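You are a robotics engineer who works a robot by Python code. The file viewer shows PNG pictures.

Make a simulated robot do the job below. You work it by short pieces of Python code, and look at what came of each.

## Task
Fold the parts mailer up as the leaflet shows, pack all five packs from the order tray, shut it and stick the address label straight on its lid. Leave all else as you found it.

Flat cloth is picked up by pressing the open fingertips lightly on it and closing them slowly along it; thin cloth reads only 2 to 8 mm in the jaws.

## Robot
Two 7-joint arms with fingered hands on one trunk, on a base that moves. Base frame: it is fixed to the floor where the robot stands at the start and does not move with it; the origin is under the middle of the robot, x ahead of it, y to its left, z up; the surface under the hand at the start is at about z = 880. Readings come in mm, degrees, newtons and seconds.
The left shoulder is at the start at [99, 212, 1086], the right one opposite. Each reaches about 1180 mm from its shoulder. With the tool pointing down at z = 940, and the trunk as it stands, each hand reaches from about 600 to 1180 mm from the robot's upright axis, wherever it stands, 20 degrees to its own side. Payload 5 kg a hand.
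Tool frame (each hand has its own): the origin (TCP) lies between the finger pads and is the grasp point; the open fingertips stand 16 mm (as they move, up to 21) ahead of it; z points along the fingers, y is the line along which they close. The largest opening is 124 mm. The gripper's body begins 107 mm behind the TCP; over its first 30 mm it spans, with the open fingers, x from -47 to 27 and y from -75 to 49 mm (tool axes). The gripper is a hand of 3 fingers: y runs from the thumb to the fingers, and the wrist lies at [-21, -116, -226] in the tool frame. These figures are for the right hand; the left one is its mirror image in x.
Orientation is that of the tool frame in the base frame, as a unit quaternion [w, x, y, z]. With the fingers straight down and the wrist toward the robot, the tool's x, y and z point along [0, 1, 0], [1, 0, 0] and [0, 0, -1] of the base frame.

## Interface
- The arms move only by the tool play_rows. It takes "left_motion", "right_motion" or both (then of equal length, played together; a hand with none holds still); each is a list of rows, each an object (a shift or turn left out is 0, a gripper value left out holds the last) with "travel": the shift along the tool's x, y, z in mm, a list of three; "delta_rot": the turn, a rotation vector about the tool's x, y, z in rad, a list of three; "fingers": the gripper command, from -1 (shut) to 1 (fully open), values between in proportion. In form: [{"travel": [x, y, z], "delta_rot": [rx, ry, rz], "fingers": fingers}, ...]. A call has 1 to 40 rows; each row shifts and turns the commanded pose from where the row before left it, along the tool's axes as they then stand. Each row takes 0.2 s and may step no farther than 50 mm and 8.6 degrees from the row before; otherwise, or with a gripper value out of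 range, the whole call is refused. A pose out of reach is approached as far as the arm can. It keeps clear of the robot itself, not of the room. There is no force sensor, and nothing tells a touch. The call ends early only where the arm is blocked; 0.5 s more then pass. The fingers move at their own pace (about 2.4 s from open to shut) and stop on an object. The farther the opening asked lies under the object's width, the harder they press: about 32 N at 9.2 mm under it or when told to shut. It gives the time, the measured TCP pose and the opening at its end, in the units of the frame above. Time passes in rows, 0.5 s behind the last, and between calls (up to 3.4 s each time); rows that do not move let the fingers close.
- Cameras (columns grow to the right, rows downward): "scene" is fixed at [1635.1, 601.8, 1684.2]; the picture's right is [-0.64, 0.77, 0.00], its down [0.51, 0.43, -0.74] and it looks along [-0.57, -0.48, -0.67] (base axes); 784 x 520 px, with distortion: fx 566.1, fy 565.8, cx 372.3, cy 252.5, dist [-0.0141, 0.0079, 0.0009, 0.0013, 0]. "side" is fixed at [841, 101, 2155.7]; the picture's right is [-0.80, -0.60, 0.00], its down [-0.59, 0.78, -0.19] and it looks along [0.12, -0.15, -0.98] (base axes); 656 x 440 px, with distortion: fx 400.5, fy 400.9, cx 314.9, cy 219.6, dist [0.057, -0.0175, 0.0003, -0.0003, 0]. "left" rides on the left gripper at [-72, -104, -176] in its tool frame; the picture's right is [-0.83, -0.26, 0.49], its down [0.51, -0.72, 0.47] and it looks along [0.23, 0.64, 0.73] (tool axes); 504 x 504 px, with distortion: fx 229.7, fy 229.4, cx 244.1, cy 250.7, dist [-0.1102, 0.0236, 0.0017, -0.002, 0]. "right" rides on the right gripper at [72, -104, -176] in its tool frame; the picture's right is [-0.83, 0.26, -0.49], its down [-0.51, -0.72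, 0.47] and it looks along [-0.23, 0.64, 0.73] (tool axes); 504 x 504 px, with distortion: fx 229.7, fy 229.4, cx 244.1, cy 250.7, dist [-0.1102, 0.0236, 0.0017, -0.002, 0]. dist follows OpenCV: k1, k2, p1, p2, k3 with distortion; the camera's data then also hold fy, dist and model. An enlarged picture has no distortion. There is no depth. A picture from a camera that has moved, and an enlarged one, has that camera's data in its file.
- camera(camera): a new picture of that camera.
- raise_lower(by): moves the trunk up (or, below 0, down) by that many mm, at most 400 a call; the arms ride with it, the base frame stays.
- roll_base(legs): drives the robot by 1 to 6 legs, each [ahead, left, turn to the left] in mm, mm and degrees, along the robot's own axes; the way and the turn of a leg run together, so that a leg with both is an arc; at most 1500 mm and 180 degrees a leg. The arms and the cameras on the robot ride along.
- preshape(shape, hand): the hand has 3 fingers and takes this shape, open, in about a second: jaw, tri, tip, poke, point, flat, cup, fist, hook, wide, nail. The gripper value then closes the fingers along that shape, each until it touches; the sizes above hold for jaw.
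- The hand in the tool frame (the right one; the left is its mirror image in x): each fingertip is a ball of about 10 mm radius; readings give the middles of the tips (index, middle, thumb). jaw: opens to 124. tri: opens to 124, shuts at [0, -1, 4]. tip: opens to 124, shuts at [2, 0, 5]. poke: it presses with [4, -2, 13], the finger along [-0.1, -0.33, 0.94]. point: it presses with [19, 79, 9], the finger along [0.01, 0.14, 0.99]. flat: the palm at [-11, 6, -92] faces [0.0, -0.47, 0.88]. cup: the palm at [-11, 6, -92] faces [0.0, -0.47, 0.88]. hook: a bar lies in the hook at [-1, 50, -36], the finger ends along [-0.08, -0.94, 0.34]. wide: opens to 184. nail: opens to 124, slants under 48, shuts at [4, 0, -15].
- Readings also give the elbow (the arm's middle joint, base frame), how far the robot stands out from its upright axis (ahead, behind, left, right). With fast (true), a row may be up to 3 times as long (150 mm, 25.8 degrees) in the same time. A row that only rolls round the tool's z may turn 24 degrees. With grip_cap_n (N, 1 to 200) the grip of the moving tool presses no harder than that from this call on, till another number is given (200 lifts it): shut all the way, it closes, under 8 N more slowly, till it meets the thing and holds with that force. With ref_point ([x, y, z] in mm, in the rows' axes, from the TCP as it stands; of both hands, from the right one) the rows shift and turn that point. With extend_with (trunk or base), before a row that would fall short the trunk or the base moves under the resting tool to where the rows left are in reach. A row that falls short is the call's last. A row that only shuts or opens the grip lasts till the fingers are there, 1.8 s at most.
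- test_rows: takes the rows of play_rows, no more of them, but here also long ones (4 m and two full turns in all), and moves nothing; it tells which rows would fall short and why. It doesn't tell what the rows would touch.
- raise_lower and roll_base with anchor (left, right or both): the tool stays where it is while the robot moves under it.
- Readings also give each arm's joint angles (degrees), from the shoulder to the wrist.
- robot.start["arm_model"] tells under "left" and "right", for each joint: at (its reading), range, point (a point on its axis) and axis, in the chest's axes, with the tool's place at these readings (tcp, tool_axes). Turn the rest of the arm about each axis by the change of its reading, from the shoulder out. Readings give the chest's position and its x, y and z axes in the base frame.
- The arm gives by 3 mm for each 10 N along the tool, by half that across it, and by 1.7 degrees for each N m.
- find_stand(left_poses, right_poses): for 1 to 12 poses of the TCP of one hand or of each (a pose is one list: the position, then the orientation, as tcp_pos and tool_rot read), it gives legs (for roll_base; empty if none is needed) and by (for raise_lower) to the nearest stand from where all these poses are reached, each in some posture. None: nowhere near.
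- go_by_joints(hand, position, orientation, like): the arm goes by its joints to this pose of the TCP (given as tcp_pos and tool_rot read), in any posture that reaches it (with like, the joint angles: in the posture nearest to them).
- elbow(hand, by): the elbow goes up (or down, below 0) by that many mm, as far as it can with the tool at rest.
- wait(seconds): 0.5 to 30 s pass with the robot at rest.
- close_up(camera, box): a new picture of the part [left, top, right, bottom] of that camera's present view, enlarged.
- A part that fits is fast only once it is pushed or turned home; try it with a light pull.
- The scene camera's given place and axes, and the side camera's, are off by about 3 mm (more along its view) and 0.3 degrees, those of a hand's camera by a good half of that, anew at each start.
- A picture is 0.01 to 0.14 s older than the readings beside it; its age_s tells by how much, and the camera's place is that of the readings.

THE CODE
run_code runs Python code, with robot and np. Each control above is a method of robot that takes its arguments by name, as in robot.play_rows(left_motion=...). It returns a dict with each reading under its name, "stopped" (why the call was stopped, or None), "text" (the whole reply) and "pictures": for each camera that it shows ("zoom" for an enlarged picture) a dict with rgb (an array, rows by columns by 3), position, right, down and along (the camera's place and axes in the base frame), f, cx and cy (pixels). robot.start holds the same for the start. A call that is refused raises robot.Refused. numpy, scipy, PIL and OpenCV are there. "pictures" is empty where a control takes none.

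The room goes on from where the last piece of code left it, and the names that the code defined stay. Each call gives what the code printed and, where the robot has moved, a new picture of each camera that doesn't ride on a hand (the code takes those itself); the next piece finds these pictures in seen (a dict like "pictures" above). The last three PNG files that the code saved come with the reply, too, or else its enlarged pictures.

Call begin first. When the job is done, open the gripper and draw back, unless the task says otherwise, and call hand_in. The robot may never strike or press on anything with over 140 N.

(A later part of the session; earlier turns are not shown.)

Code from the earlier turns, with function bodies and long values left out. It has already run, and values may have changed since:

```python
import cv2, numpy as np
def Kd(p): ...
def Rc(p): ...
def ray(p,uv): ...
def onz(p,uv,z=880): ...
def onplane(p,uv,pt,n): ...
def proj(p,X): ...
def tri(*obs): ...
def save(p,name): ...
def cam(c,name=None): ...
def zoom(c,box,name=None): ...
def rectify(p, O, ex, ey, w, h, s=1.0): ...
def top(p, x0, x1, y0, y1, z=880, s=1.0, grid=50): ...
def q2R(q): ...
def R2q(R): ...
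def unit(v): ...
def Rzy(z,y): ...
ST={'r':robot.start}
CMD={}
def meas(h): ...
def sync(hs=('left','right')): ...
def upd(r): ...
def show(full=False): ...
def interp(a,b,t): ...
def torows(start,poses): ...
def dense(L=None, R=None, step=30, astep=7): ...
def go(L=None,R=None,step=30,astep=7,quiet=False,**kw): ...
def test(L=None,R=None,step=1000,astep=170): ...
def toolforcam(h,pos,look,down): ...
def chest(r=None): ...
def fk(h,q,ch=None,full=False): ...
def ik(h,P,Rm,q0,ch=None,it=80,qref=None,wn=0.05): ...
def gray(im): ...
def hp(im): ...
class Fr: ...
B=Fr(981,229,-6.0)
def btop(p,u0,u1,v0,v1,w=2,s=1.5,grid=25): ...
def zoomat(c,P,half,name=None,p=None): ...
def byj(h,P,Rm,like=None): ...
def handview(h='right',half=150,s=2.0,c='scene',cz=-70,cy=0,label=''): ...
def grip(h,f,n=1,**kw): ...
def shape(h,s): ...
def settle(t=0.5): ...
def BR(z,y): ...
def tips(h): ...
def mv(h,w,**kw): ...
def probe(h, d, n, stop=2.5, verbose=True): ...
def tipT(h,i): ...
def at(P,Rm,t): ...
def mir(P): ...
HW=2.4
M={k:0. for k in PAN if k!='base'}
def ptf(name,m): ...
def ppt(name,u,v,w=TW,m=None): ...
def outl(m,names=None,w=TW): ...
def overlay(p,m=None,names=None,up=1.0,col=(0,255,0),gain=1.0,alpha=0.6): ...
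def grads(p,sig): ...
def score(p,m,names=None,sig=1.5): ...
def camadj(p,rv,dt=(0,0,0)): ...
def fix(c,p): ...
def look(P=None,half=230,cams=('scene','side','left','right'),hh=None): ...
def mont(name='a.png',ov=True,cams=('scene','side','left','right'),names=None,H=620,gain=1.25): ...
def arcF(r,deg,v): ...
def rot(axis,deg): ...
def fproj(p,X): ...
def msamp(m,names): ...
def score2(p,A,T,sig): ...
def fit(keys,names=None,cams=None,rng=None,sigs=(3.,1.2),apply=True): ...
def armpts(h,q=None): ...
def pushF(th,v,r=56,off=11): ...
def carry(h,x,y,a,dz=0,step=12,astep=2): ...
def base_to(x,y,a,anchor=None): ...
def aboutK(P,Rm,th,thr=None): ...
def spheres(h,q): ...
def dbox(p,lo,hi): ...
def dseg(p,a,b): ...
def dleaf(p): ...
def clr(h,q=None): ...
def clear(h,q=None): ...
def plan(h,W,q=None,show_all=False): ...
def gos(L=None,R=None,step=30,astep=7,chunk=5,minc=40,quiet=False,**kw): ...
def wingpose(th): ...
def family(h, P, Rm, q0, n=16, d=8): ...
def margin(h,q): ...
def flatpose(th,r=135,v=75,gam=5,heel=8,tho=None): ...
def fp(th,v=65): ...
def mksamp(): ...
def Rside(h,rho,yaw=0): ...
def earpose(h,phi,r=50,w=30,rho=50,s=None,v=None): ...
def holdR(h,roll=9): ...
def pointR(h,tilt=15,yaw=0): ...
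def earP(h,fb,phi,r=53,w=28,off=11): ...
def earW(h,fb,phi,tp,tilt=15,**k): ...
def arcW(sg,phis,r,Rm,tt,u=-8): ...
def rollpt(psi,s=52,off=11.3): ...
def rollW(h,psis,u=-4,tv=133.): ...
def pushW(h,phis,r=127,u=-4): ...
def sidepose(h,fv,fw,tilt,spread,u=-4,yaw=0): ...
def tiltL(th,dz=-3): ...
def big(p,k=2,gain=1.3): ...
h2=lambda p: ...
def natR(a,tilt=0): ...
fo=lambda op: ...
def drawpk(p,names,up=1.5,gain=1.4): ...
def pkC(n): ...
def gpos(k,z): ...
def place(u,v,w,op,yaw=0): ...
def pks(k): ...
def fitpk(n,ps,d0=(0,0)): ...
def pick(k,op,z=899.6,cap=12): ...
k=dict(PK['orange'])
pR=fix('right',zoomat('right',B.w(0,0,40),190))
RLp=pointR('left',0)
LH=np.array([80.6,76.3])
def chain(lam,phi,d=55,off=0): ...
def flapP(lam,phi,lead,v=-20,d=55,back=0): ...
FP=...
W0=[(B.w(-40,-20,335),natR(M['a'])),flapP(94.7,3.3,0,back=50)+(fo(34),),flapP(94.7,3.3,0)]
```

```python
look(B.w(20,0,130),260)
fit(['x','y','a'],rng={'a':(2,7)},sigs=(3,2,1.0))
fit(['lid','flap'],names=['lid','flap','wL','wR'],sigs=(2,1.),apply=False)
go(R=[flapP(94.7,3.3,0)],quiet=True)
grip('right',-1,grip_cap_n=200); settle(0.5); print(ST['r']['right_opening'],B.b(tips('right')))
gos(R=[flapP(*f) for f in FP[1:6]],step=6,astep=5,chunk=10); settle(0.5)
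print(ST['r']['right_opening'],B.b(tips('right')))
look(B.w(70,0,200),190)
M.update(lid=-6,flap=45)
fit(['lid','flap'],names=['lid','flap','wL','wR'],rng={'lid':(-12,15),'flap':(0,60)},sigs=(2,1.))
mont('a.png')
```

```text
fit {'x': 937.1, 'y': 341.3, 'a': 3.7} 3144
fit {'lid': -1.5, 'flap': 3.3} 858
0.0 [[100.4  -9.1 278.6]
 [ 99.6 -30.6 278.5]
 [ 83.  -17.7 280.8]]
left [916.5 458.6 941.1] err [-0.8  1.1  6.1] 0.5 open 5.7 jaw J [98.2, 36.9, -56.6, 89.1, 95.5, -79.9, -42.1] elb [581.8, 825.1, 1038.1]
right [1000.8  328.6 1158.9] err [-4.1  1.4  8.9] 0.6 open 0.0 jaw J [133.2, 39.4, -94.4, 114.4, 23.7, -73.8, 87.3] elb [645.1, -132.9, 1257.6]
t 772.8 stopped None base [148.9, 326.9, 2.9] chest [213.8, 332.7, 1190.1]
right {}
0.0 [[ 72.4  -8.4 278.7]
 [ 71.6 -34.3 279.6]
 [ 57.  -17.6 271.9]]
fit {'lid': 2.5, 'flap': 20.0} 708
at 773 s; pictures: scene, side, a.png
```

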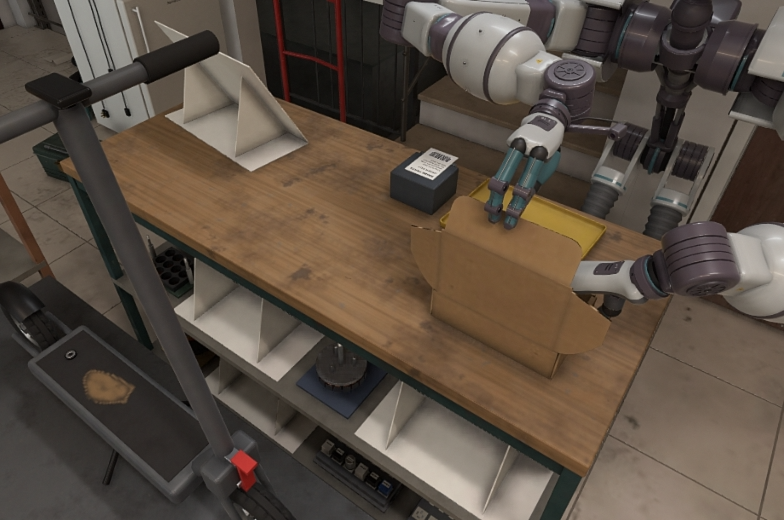

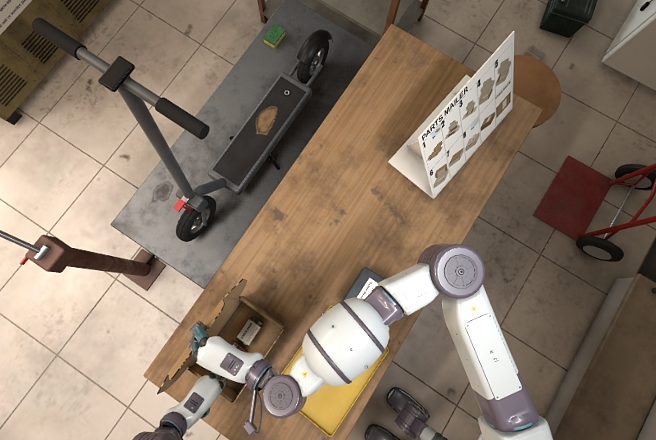

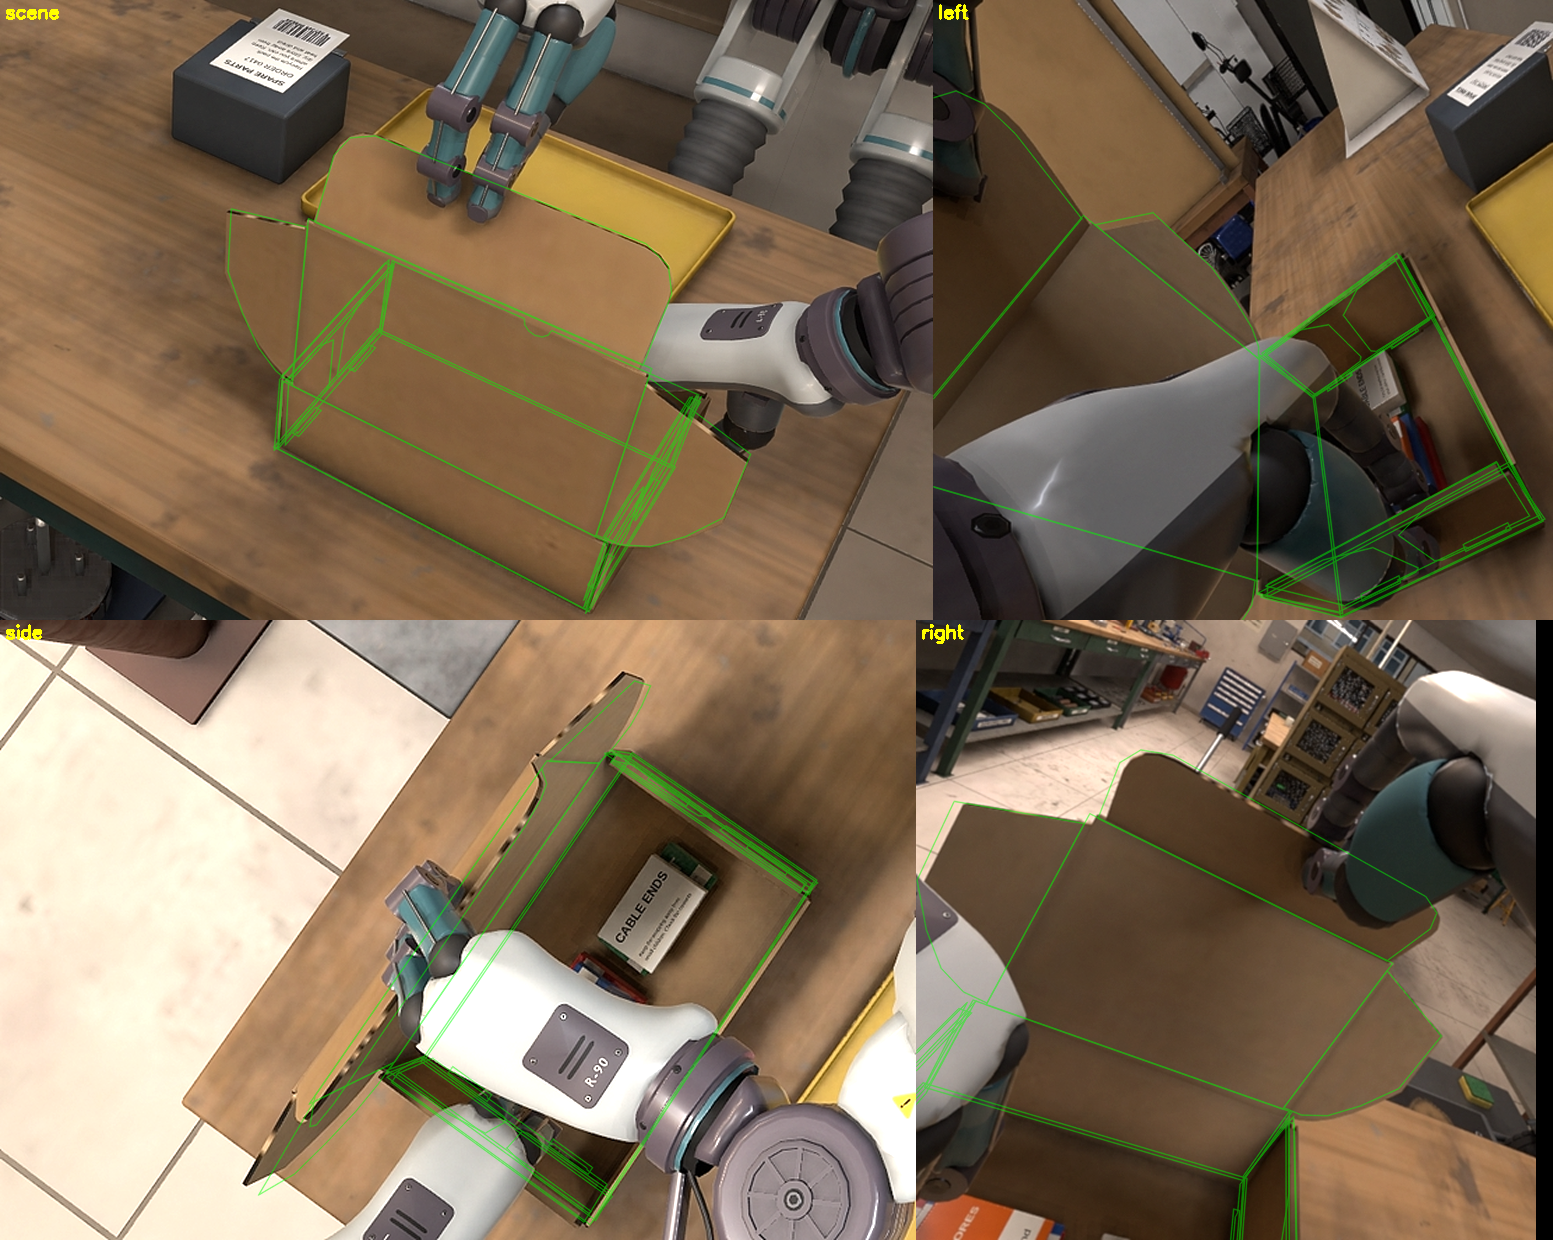

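```python
for f in FP[6:9]:
    gos(R=[flapP(*f)],step=4,astep=3,chunk=10,quiet=True); settle(0.5)
    print(f,'lag',B.R.T@(meas('right')[0]-CMD['right'][0]),B.b(tips('right')).mean(0),clr('right')['disp'])
look(B.w(70,0,200),190)
M.update(lid=-6,flap=70)
fit(['lid','flap'],names=['lid','flap','wL','wR'],rng={'lid':(-12,15),'flap':(30,90)},sigs=(2,1.))
mont('a.png')
```

```text
(99.5, 58, -3) lag [-2.9  2.1  5.3] [ 61.9 -19.2 266.8] (188, 'fore')
(100, 68, -6) lag [-1.6  2.4  4. ] [ 59.1 -18.5 257.1] (161, 'fore')
(100, 78, -9) lag [-2.7  3.1  5. ] [ 53.1 -18.7 249.2] (130, 'fore')
fit {'lid': -5.5, 'flap': 73.4} 773
at 778 s; pictures: scene, side, a.png
```

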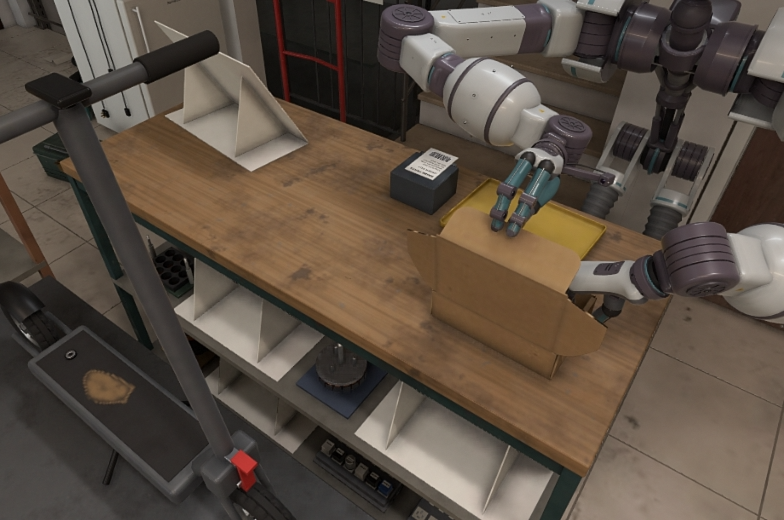

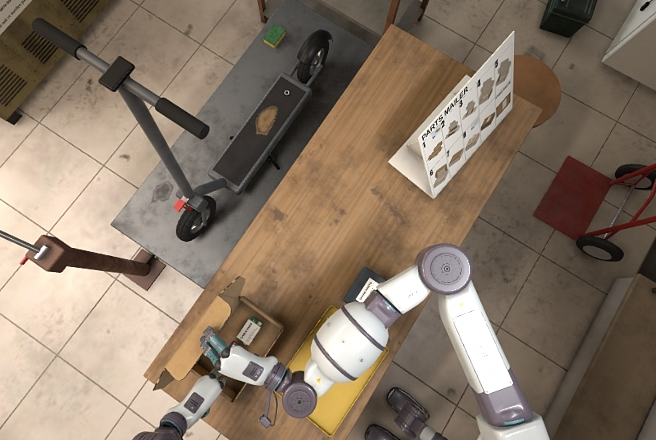

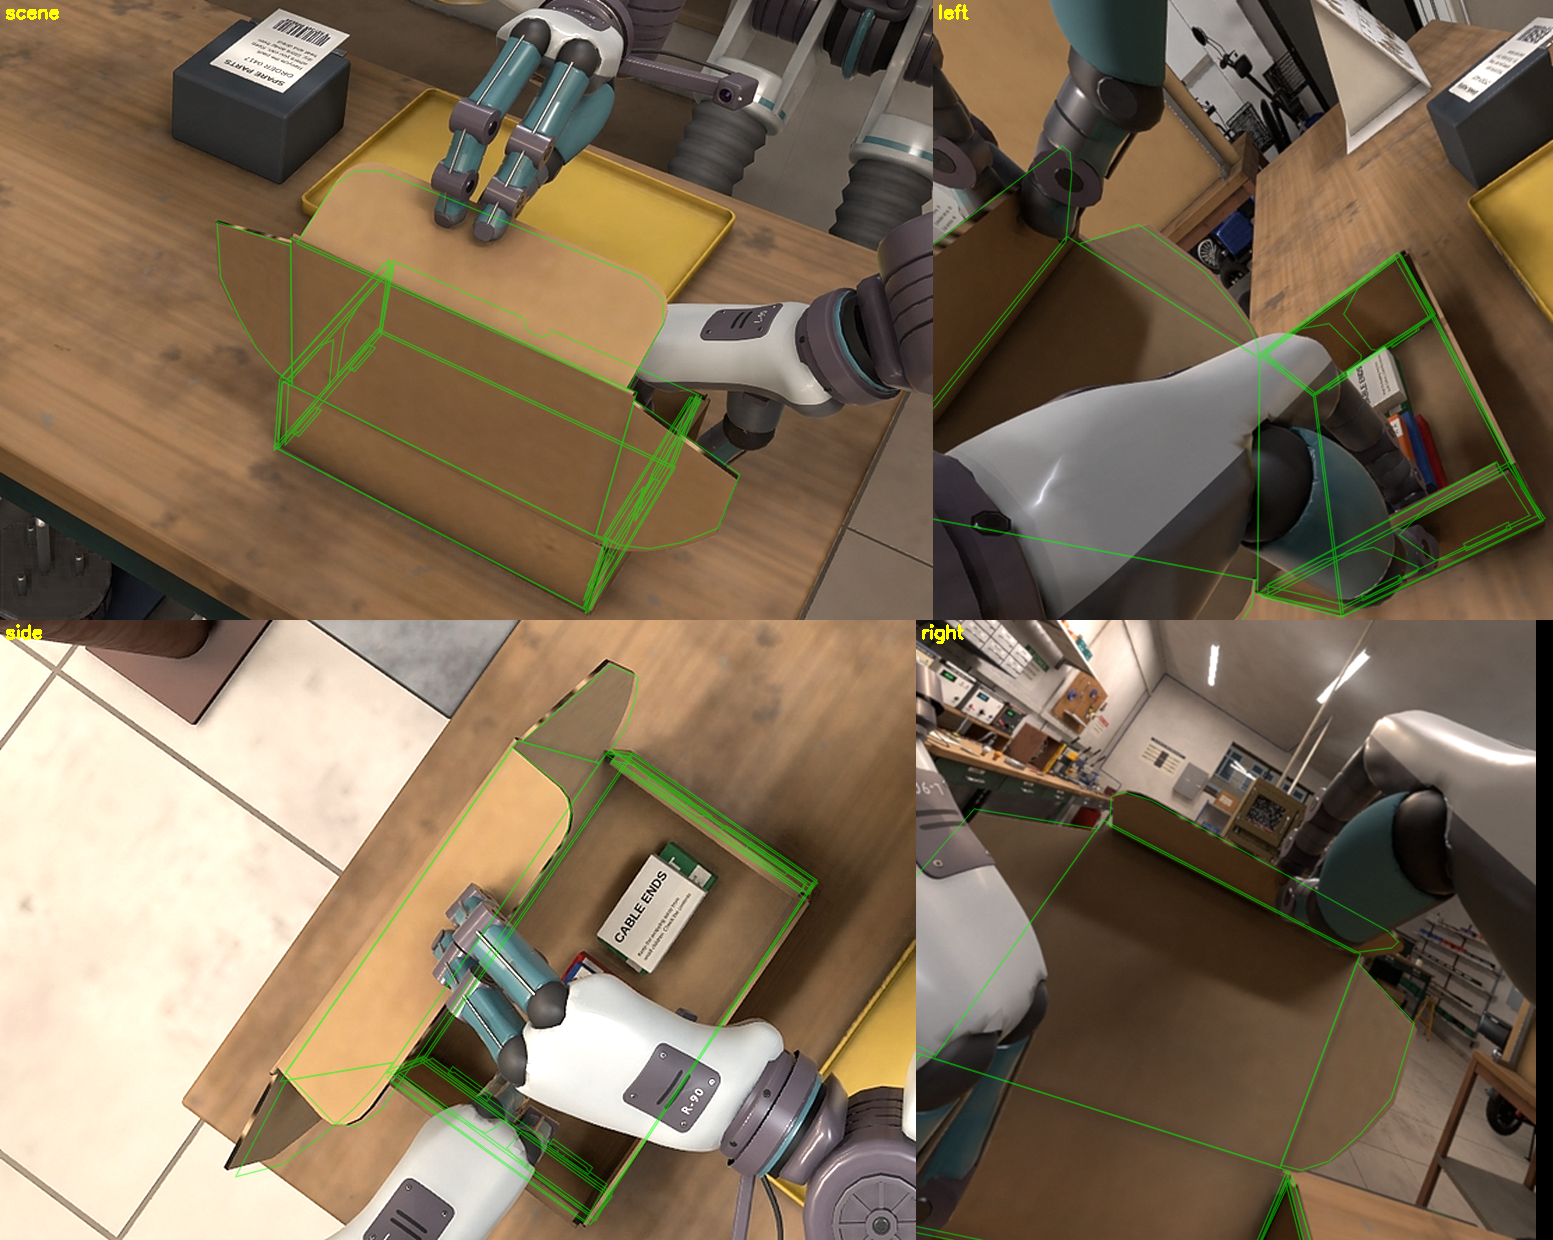

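```python
for f in [(100,88,-11),(100,99,-14)]:
    gos(R=[flapP(*f)],step=4,astep=3,chunk=10,quiet=True); settle(0.5)
    print(f,'lag',B.R.T@(meas('right')[0]-CMD['right'][0]),B.b(tips('right')).mean(0),clr('right'))
look(B.w(70,0,200),190)
M.update(lid=-6,flap=94)
fit(['lid','flap'],names=['lid','flap','wL','wR'],rng={'lid':(-12,5),'flap':(80,110)},sigs=(2,1.))
mont('b.png',H=450)
gos(R=[flapP(*f) for f in [(99,85,-9),(98,72,-5),(97,63,-2)]],step=6,astep=5,chunk=10,quiet=True); settle(0.5)
print('lag',B.R.T@(meas('right')[0]-CMD['right'][0]))
grip('right',fo(36)); settle(0.5)
gos(R=[flapP(97,63,-2,back=60)],step=15)
look(B.w(70,0,200),190)
M.update(lid=-3,flap=62)
fit(['x','y','a'],names=['base','F','K','SL','PL','IL','SR','PR','IR'],sigs=(2,1.0))
fit(['lid','flap'],names=['lid','flap','wL','wR'],rng={'lid':(-12,5),'flap':(45,80)},sigs=(2,1.))
mont('a.png')
```

```text
(100, 88, -11) lag [-1.3  3.4  2.9] [ 51.6 -18.  238.2] {'table': (148, 'j6'), 'disp': (93, 'fore'), 'tray': (117, 'j6'), 'leaf': (264, 'elbow'), 'scoot': (485, 'fore')}
(100, 99, -14) lag [-1.3  3.4  3.1] [ 50.4 -18.8 227.9] {'table': (104, 'j6'), 'disp': (63, 'fore'), 'tray': (73, 'j6'), 'leaf': (260, 'elbow'), 'scoot': (499, 'fore')}
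fit {'lid': -6.8, 'flap': 91.9} 727
lag [-0.1  2.3 -1.1]
left [917.1 459.1 939.8] err [-0.2  1.6  4.8] 0.4 open 5.8 jaw J [98.4, 36.9, -56.6, 89.2, 95.7, -79.9, -41.9] elb [583.2, 829.7, 1036.9]
right [ 936.5  325.9 1172.6] err [-1.8  3.   1.1] 0.2 open 37.5 jaw J [131.2, 42.1, -96.4, 127.2, 4.6, -83.7, 94.3] elb [634.5, -151.5, 1236.1]
t 787.1 stopped None base [148.9, 326.9, 2.9] chest [215.9, 331.2, 1188.8]
right {}
fit {'x': 937.2, 'y': 343.1, 'a': 2.9} 1628
fit {'lid': -3.9, 'flap': 57.6} 788
at 787 s; pictures: scene, side, b.png, a.png
```

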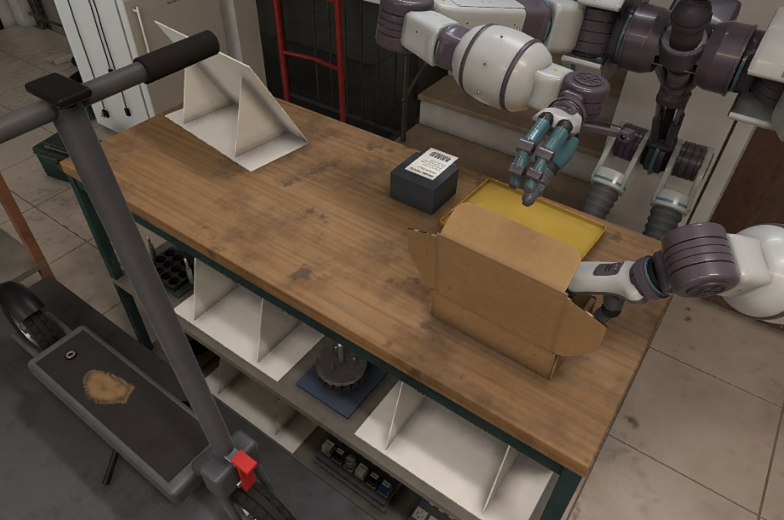

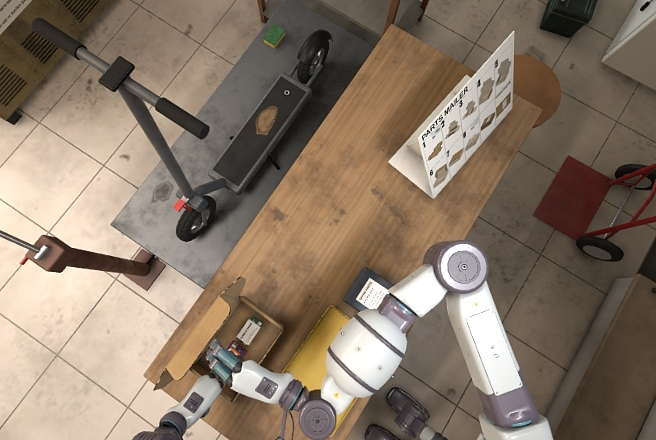

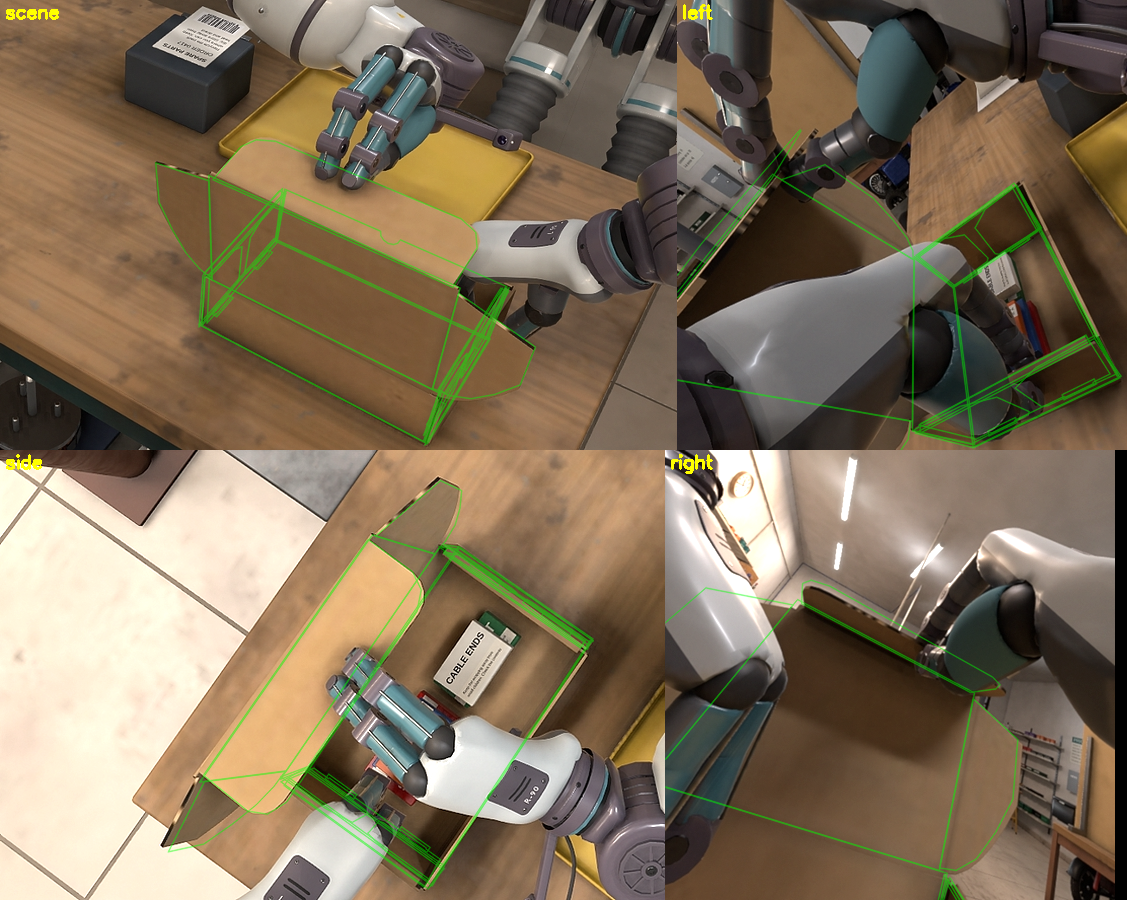

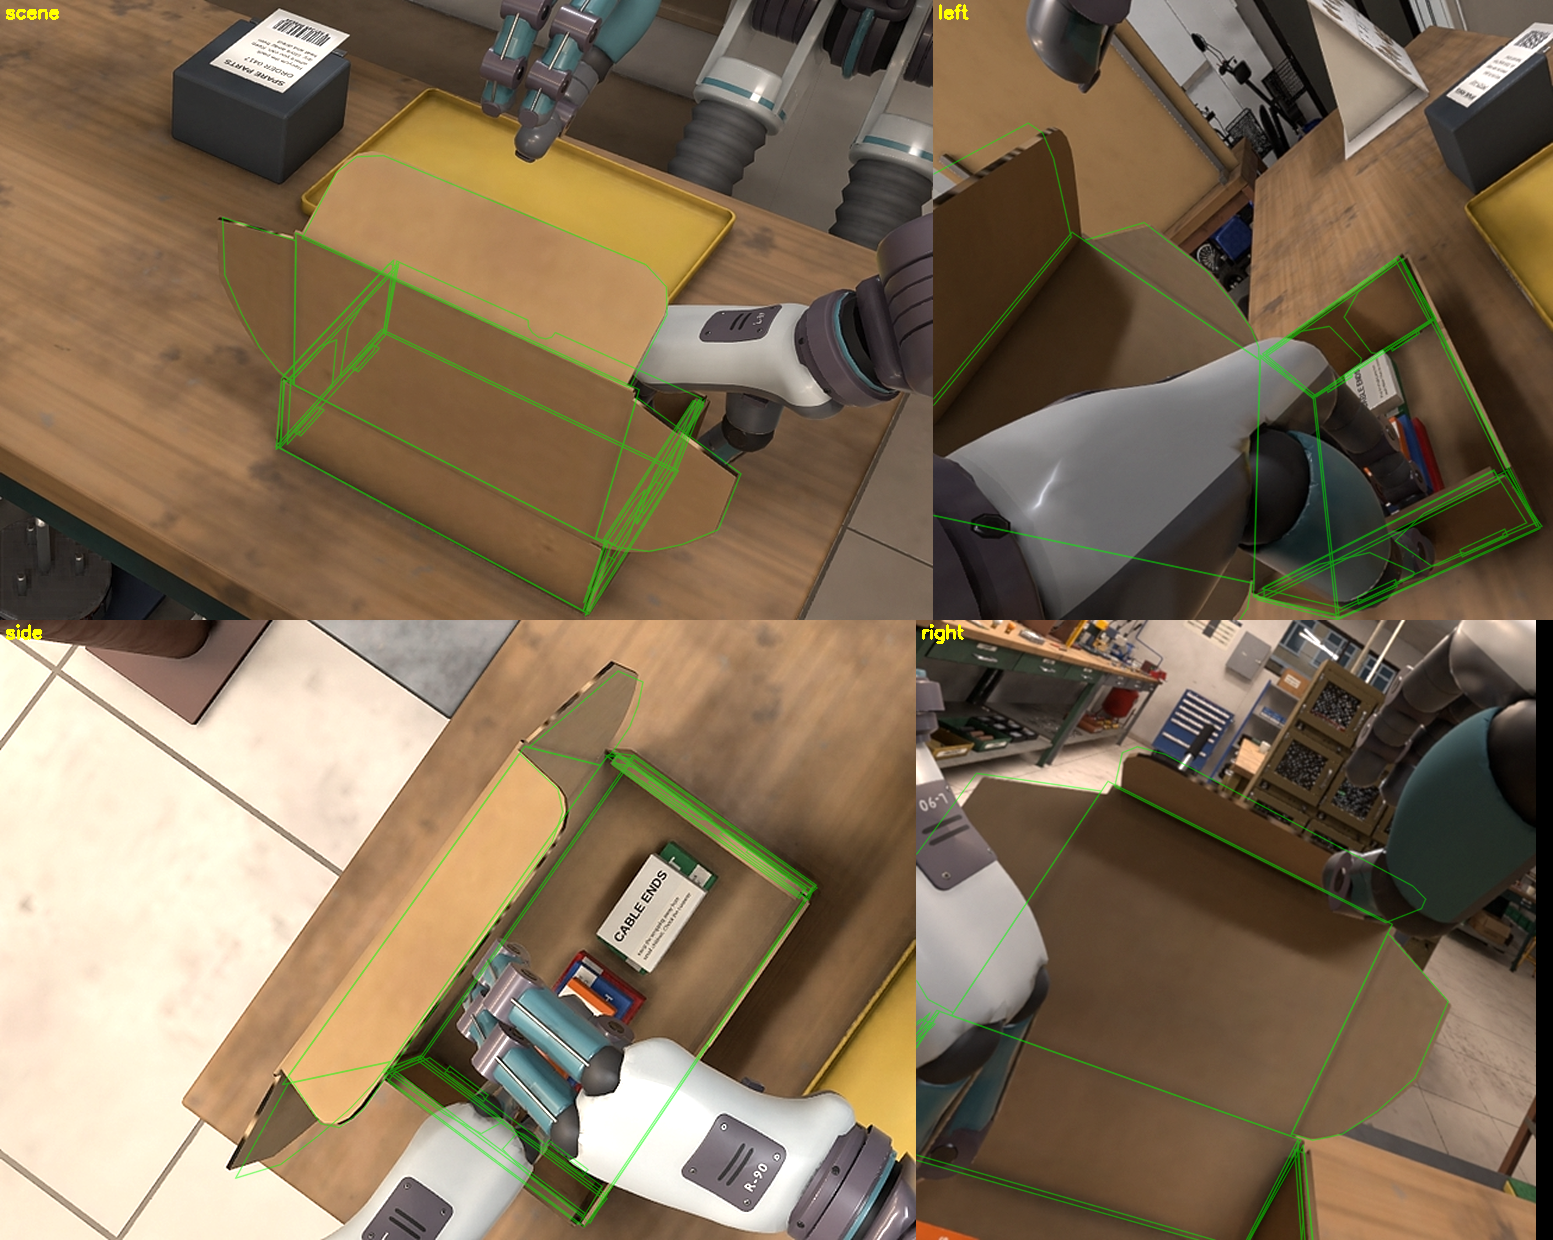

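```python
M.update(x=937.2,y=342,a=3.4,lid=-3.9,flap=57.6);B.set(937.2,342,3.4)
W=[(B.w(-40,-60,300),natR(M['a']+20,35)),(B.w(-40,-200,240),natR(M['a']+60,30)),(B.w(0,-270,170),pointR('right',40))]
plan('right',W)
gos(R=W,step=35,astep=8)
shape('right','point'); settle(0.5); print(ST['r']['right_fingertips'],ST['r']['right_opening'])
PLh,RLh=CMD['left']
go(L=[(PLh+[0,0,6],RLh)],step=3,quiet=True)
r=upd(robot.roll_base(legs=[[105,0,0]],anchor='both')); show()
```

```text
plan right err 1.0 endq [115.1  57.1 -83.5  69.9 163.  -77.9 -87.2] elbow [ 553.8 -245.1 1150.8] {'disp': (135, 'fore'), 'leaf': (115, 'fore')}
left [917.3 457.6 939.2] err [0.  0.1 4.2] 0.3 open 5.7 jaw J [98.1, 37.0, -56.7, 89.2, 95.6, -79.8, -42.0] elb [585.1, 829.5, 1041.1]
right [ 952.3   75.9 1047.6] err [-0.9  3.4 -2.4] 0.7 open 37.5 jaw J [102.6, 55.0, -63.1, 70.0, 152.1, -80.5, -81.0] elb [552.7, -235.8, 1100.1]
t 791.2 stopped None base [148.9, 326.9, 2.9] chest [215.4, 332.1, 1190.9]
right {'disp': (115, 'fore'), 'leaf': (118, 'fore')}
[[19.0, 77.8, 0.6], [-14.6, -8.5, -68.4], [22.5, 37.1, -32.2]] 119.0
left [919.  457.  941.3] err [ 1.7 -0.5  0.3] 0.3 open 5.3 jaw J [93.8, 44.8, -55.5, 107.7, 95.0, -77.1, -31.9] elb [639.4, 884.2, 1034.2]
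right [ 955.1   74.1 1046.5] err [ 1.9  1.6 -3.5] 0.0 open 119.0 point J [96.3, 67.9, -60.8, 90.1, 155.3, -72.9, -79.7] elb [569.7, -291.1, 1109.3]
t 796.6 stopped None base [255.3, 332.5, 2.8] chest [321.1, 337.6, 1189.0]
at 797 s; pictures: scene, side
```

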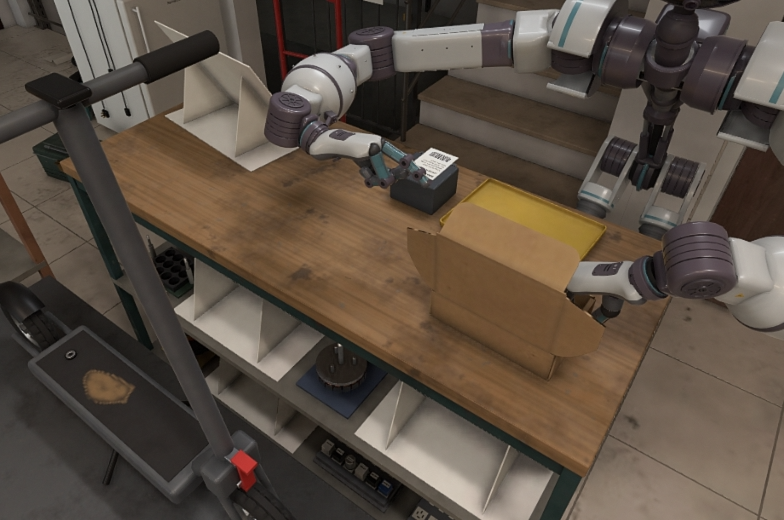

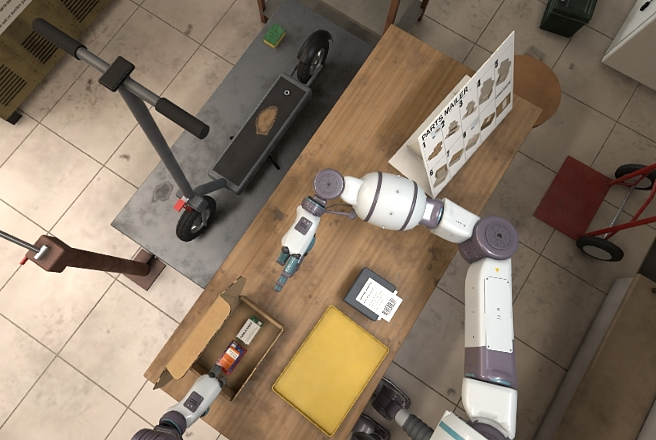

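```python
go(L=[(PLh+[1.5,-0.5,-1],RLh)],step=3,quiet=True)
look(B.w(40,-60,130),250)
fit(['x','y','a'],sigs=(2,1.0)); fit(['lid','flap','wR','wL'],names=['lid','flap','wL','wR'],sigs=(2,1.))
def lamM(): return 180-M['K']-M['lid']
def wingP(h,th,lam,s=70,r=52,off=11.3,df=0,dl=0):
    sg=1 if h=='left' else -1;t=np.radians(th);l=np.radians(lam)
    f=r*np.sin(t)-off*np.cos(t)+df; la=r*np.cos(t)+off*np.sin(t)+dl
    uw=LH+s*np.array([-np.cos(l),np.sin(l)])+f*np.array([-np.sin(l),-np.cos(l)])
    return B.w(uw[0],sg*(110+la),uw[1])
lam=lamM(); print(lam)
tpR=tipT('right',0); RwR=pointR('right',32,-12)
W0=[at(wingP('right',0,lam,df=-12,dl=50),RwR,tpR),at(wingP('right',0,lam,df=-8,dl=0),RwR,tpR)]
W1=[at(wingP('right',t,lam,df=6*np.sin(np.radians(min(2*t,180))),dl=0),RwR,tpR) for t in np.arange(5,56,7)]
plan('right',W0+W1)
gos(R=W0,step=20,quiet=True)
gos(R=W1,step=8,chunk=10)
look(B.w(60,-100,140),170)
M.update(wR=45,lid=4)
fit(['lid','wR'],names=['lid','flap','wL','wR'],rng={'lid':(-6,18),'wR':(15,70)},sigs=(2,1.))
print(B.b(tips('right'))[0],lamM())
mont('a.png')
```

```text
fit {'x': 940.1, 'y': 341.9, 'a': 2.1} 3397
fit {'lid': -3.1, 'flap': 56.9, 'wR': 6.3, 'wL': -2.7} 797
96.24948069060119
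plan right err 0.0 endq [ 97.6  65.6 -66.   95.1 142.  -54.4 -69.8] elbow [ 585.  -284.4 1101.6] {'table': (138, 'fore'), 'disp': (94, 'fore'), 'leaf': (95, 'fore')}
left [919.1 458.2 938.7] err [0.3 1.2 4.7] 0.5 open 4.9 jaw J [93.6, 44.8, -55.3, 107.4, 95.0, -77.0, -32.5] elb [639.6, 881.9, 1027.0]
right [1000.8  127.5  985.9] err [ 0.5  2.  -3.7] 0.4 open 0.0 point J [96.2, 65.4, -64.7, 95.1, 141.4, -54.3, -69.4] elb [583.0, -283.4, 1098.0]
t 802.9 stopped None base [255.2, 332.5, 2.8] chest [321.7, 336.4, 1189.2]
right {'table': (140, 'fore'), 'disp': (89, 'fore'), 'leaf': (129, 'fore')}
fit {'lid': 20.1, 'wR': 31.6} 660
[  49.1 -148.   147.5] 73.05584138813418
at 803 s; pictures: scene, side, a.png
```

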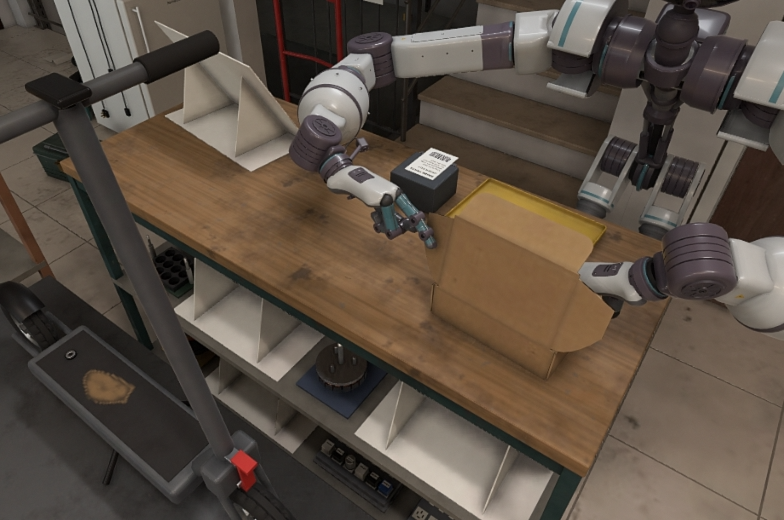

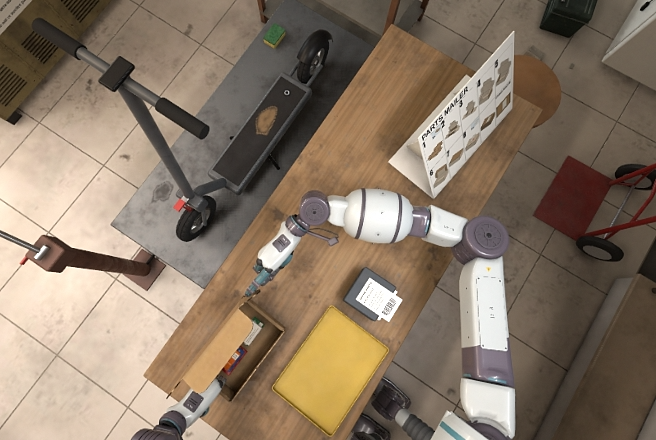

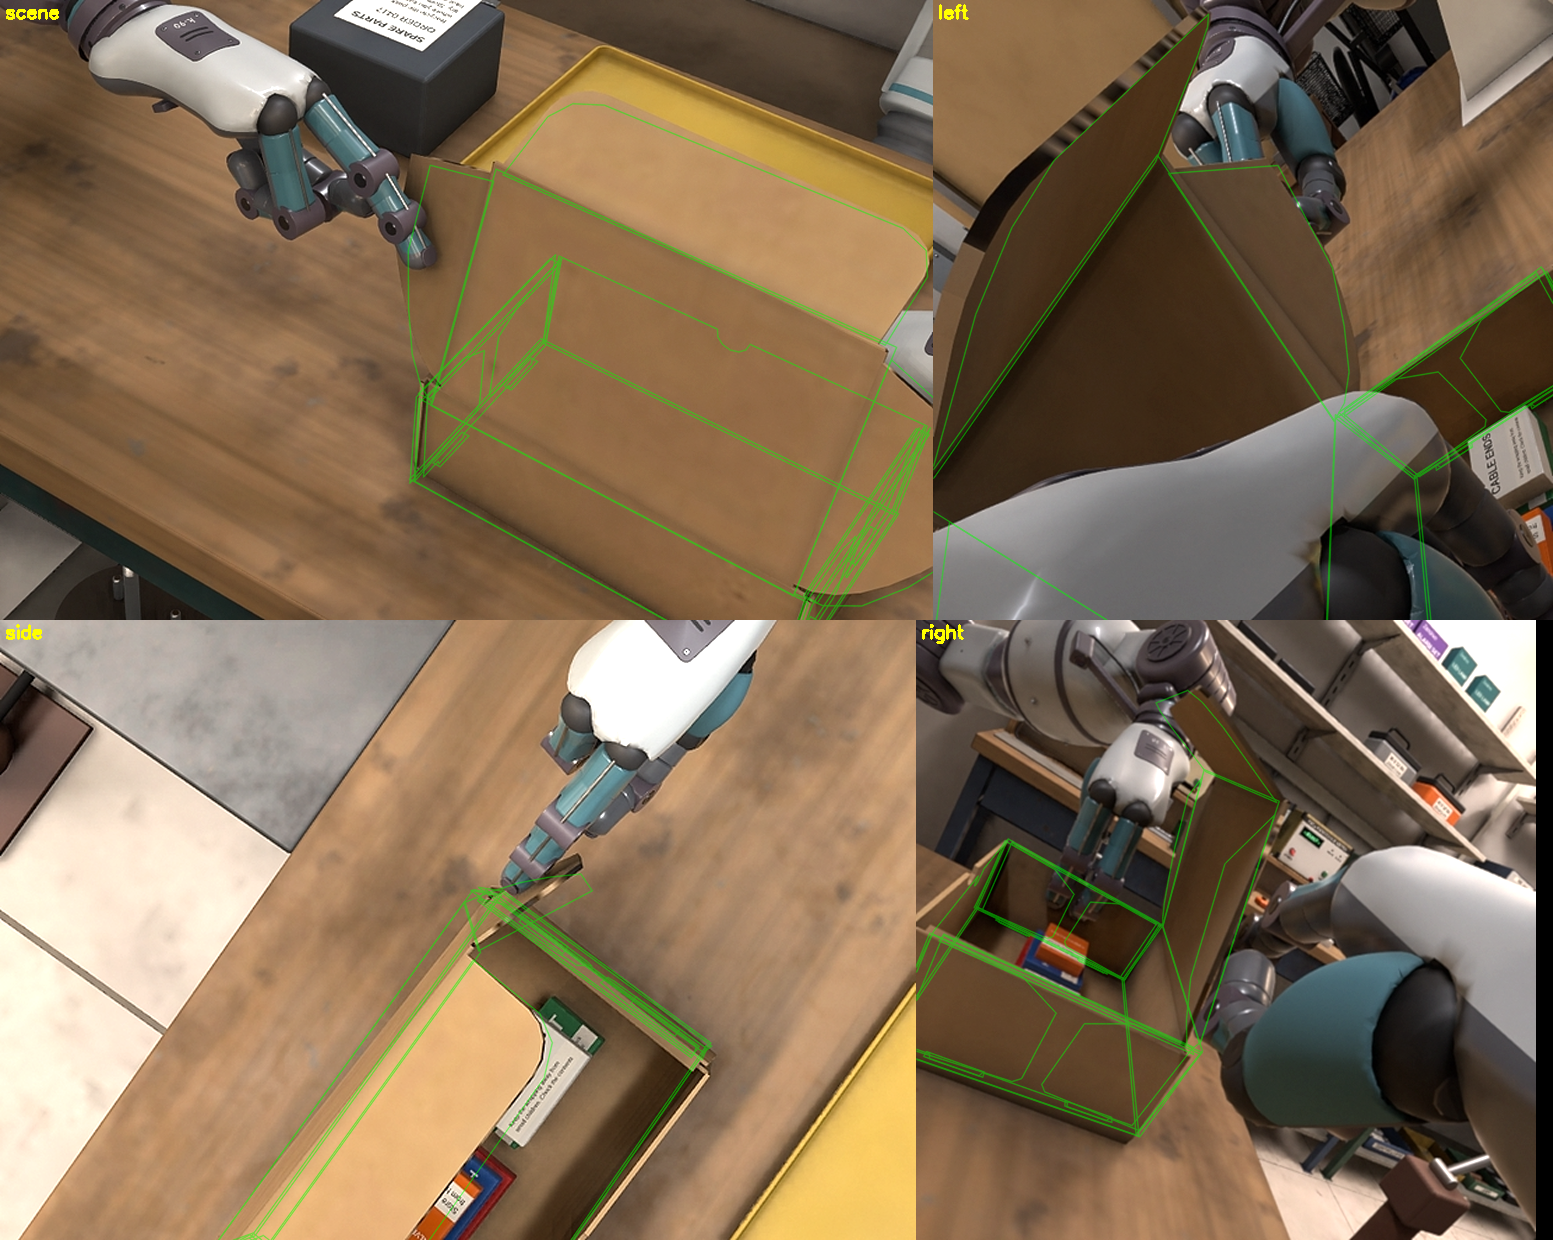

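```python
gos(R=[at(B.w(75,-165,147),RwR,tpR),at(B.w(110,-175,135),RwR,tpR)],step=10)
look(B.w(60,-60,140),220)
M.update(wR=15,lid=8)
fit(['x','y','a'],names=['base','F','K','SL','PL','IL','SR','PR','IR'],sigs=(2,1.0))
fit(['lid','wR','flap'],names=['lid','flap','wL','wR'],rng={'lid':(-6,18),'wR':(0,40)},sigs=(2,1.))
print(B.b(tips('right'))[0],lamM())
mont('a.png')
p=zoomat('right',B.w(75,-120,90),45); save(big(p,2,1.8),'b.png')
```

```text
left [919.1 458.2 938.7] err [0.3 1.2 4.7] 0.8 open 4.8 jaw J [93.6, 44.8, -55.3, 107.5, 95.0, -77.0, -32.4] elb [639.6, 881.9, 1027.0]
right [1065.4  104.9  972.8] err [ 1.6  2.4 -1.5] 0.2 open 118.9 point J [98.7, 59.2, -65.8, 81.7, 142.3, -60.9, -74.2] elb [630.2, -253.8, 1085.2]
t 805.2 stopped None base [255.2, 332.5, 2.8] chest [321.7, 336.7, 1188.9]
right {'table': (130, 'fore'), 'disp': (99, 'fore'), 'leaf': (126, 'fore')}
fit {'x': 933.6, 'y': 342.0, 'a': 0.0} 2000
fit {'lid': 8.4, 'wR': 9.2, 'flap': 58.5} 919
[ 124.  -168.4  134.3] 84.80444995940947
at 805 s; pictures: scene, side, a.png, b.png
```

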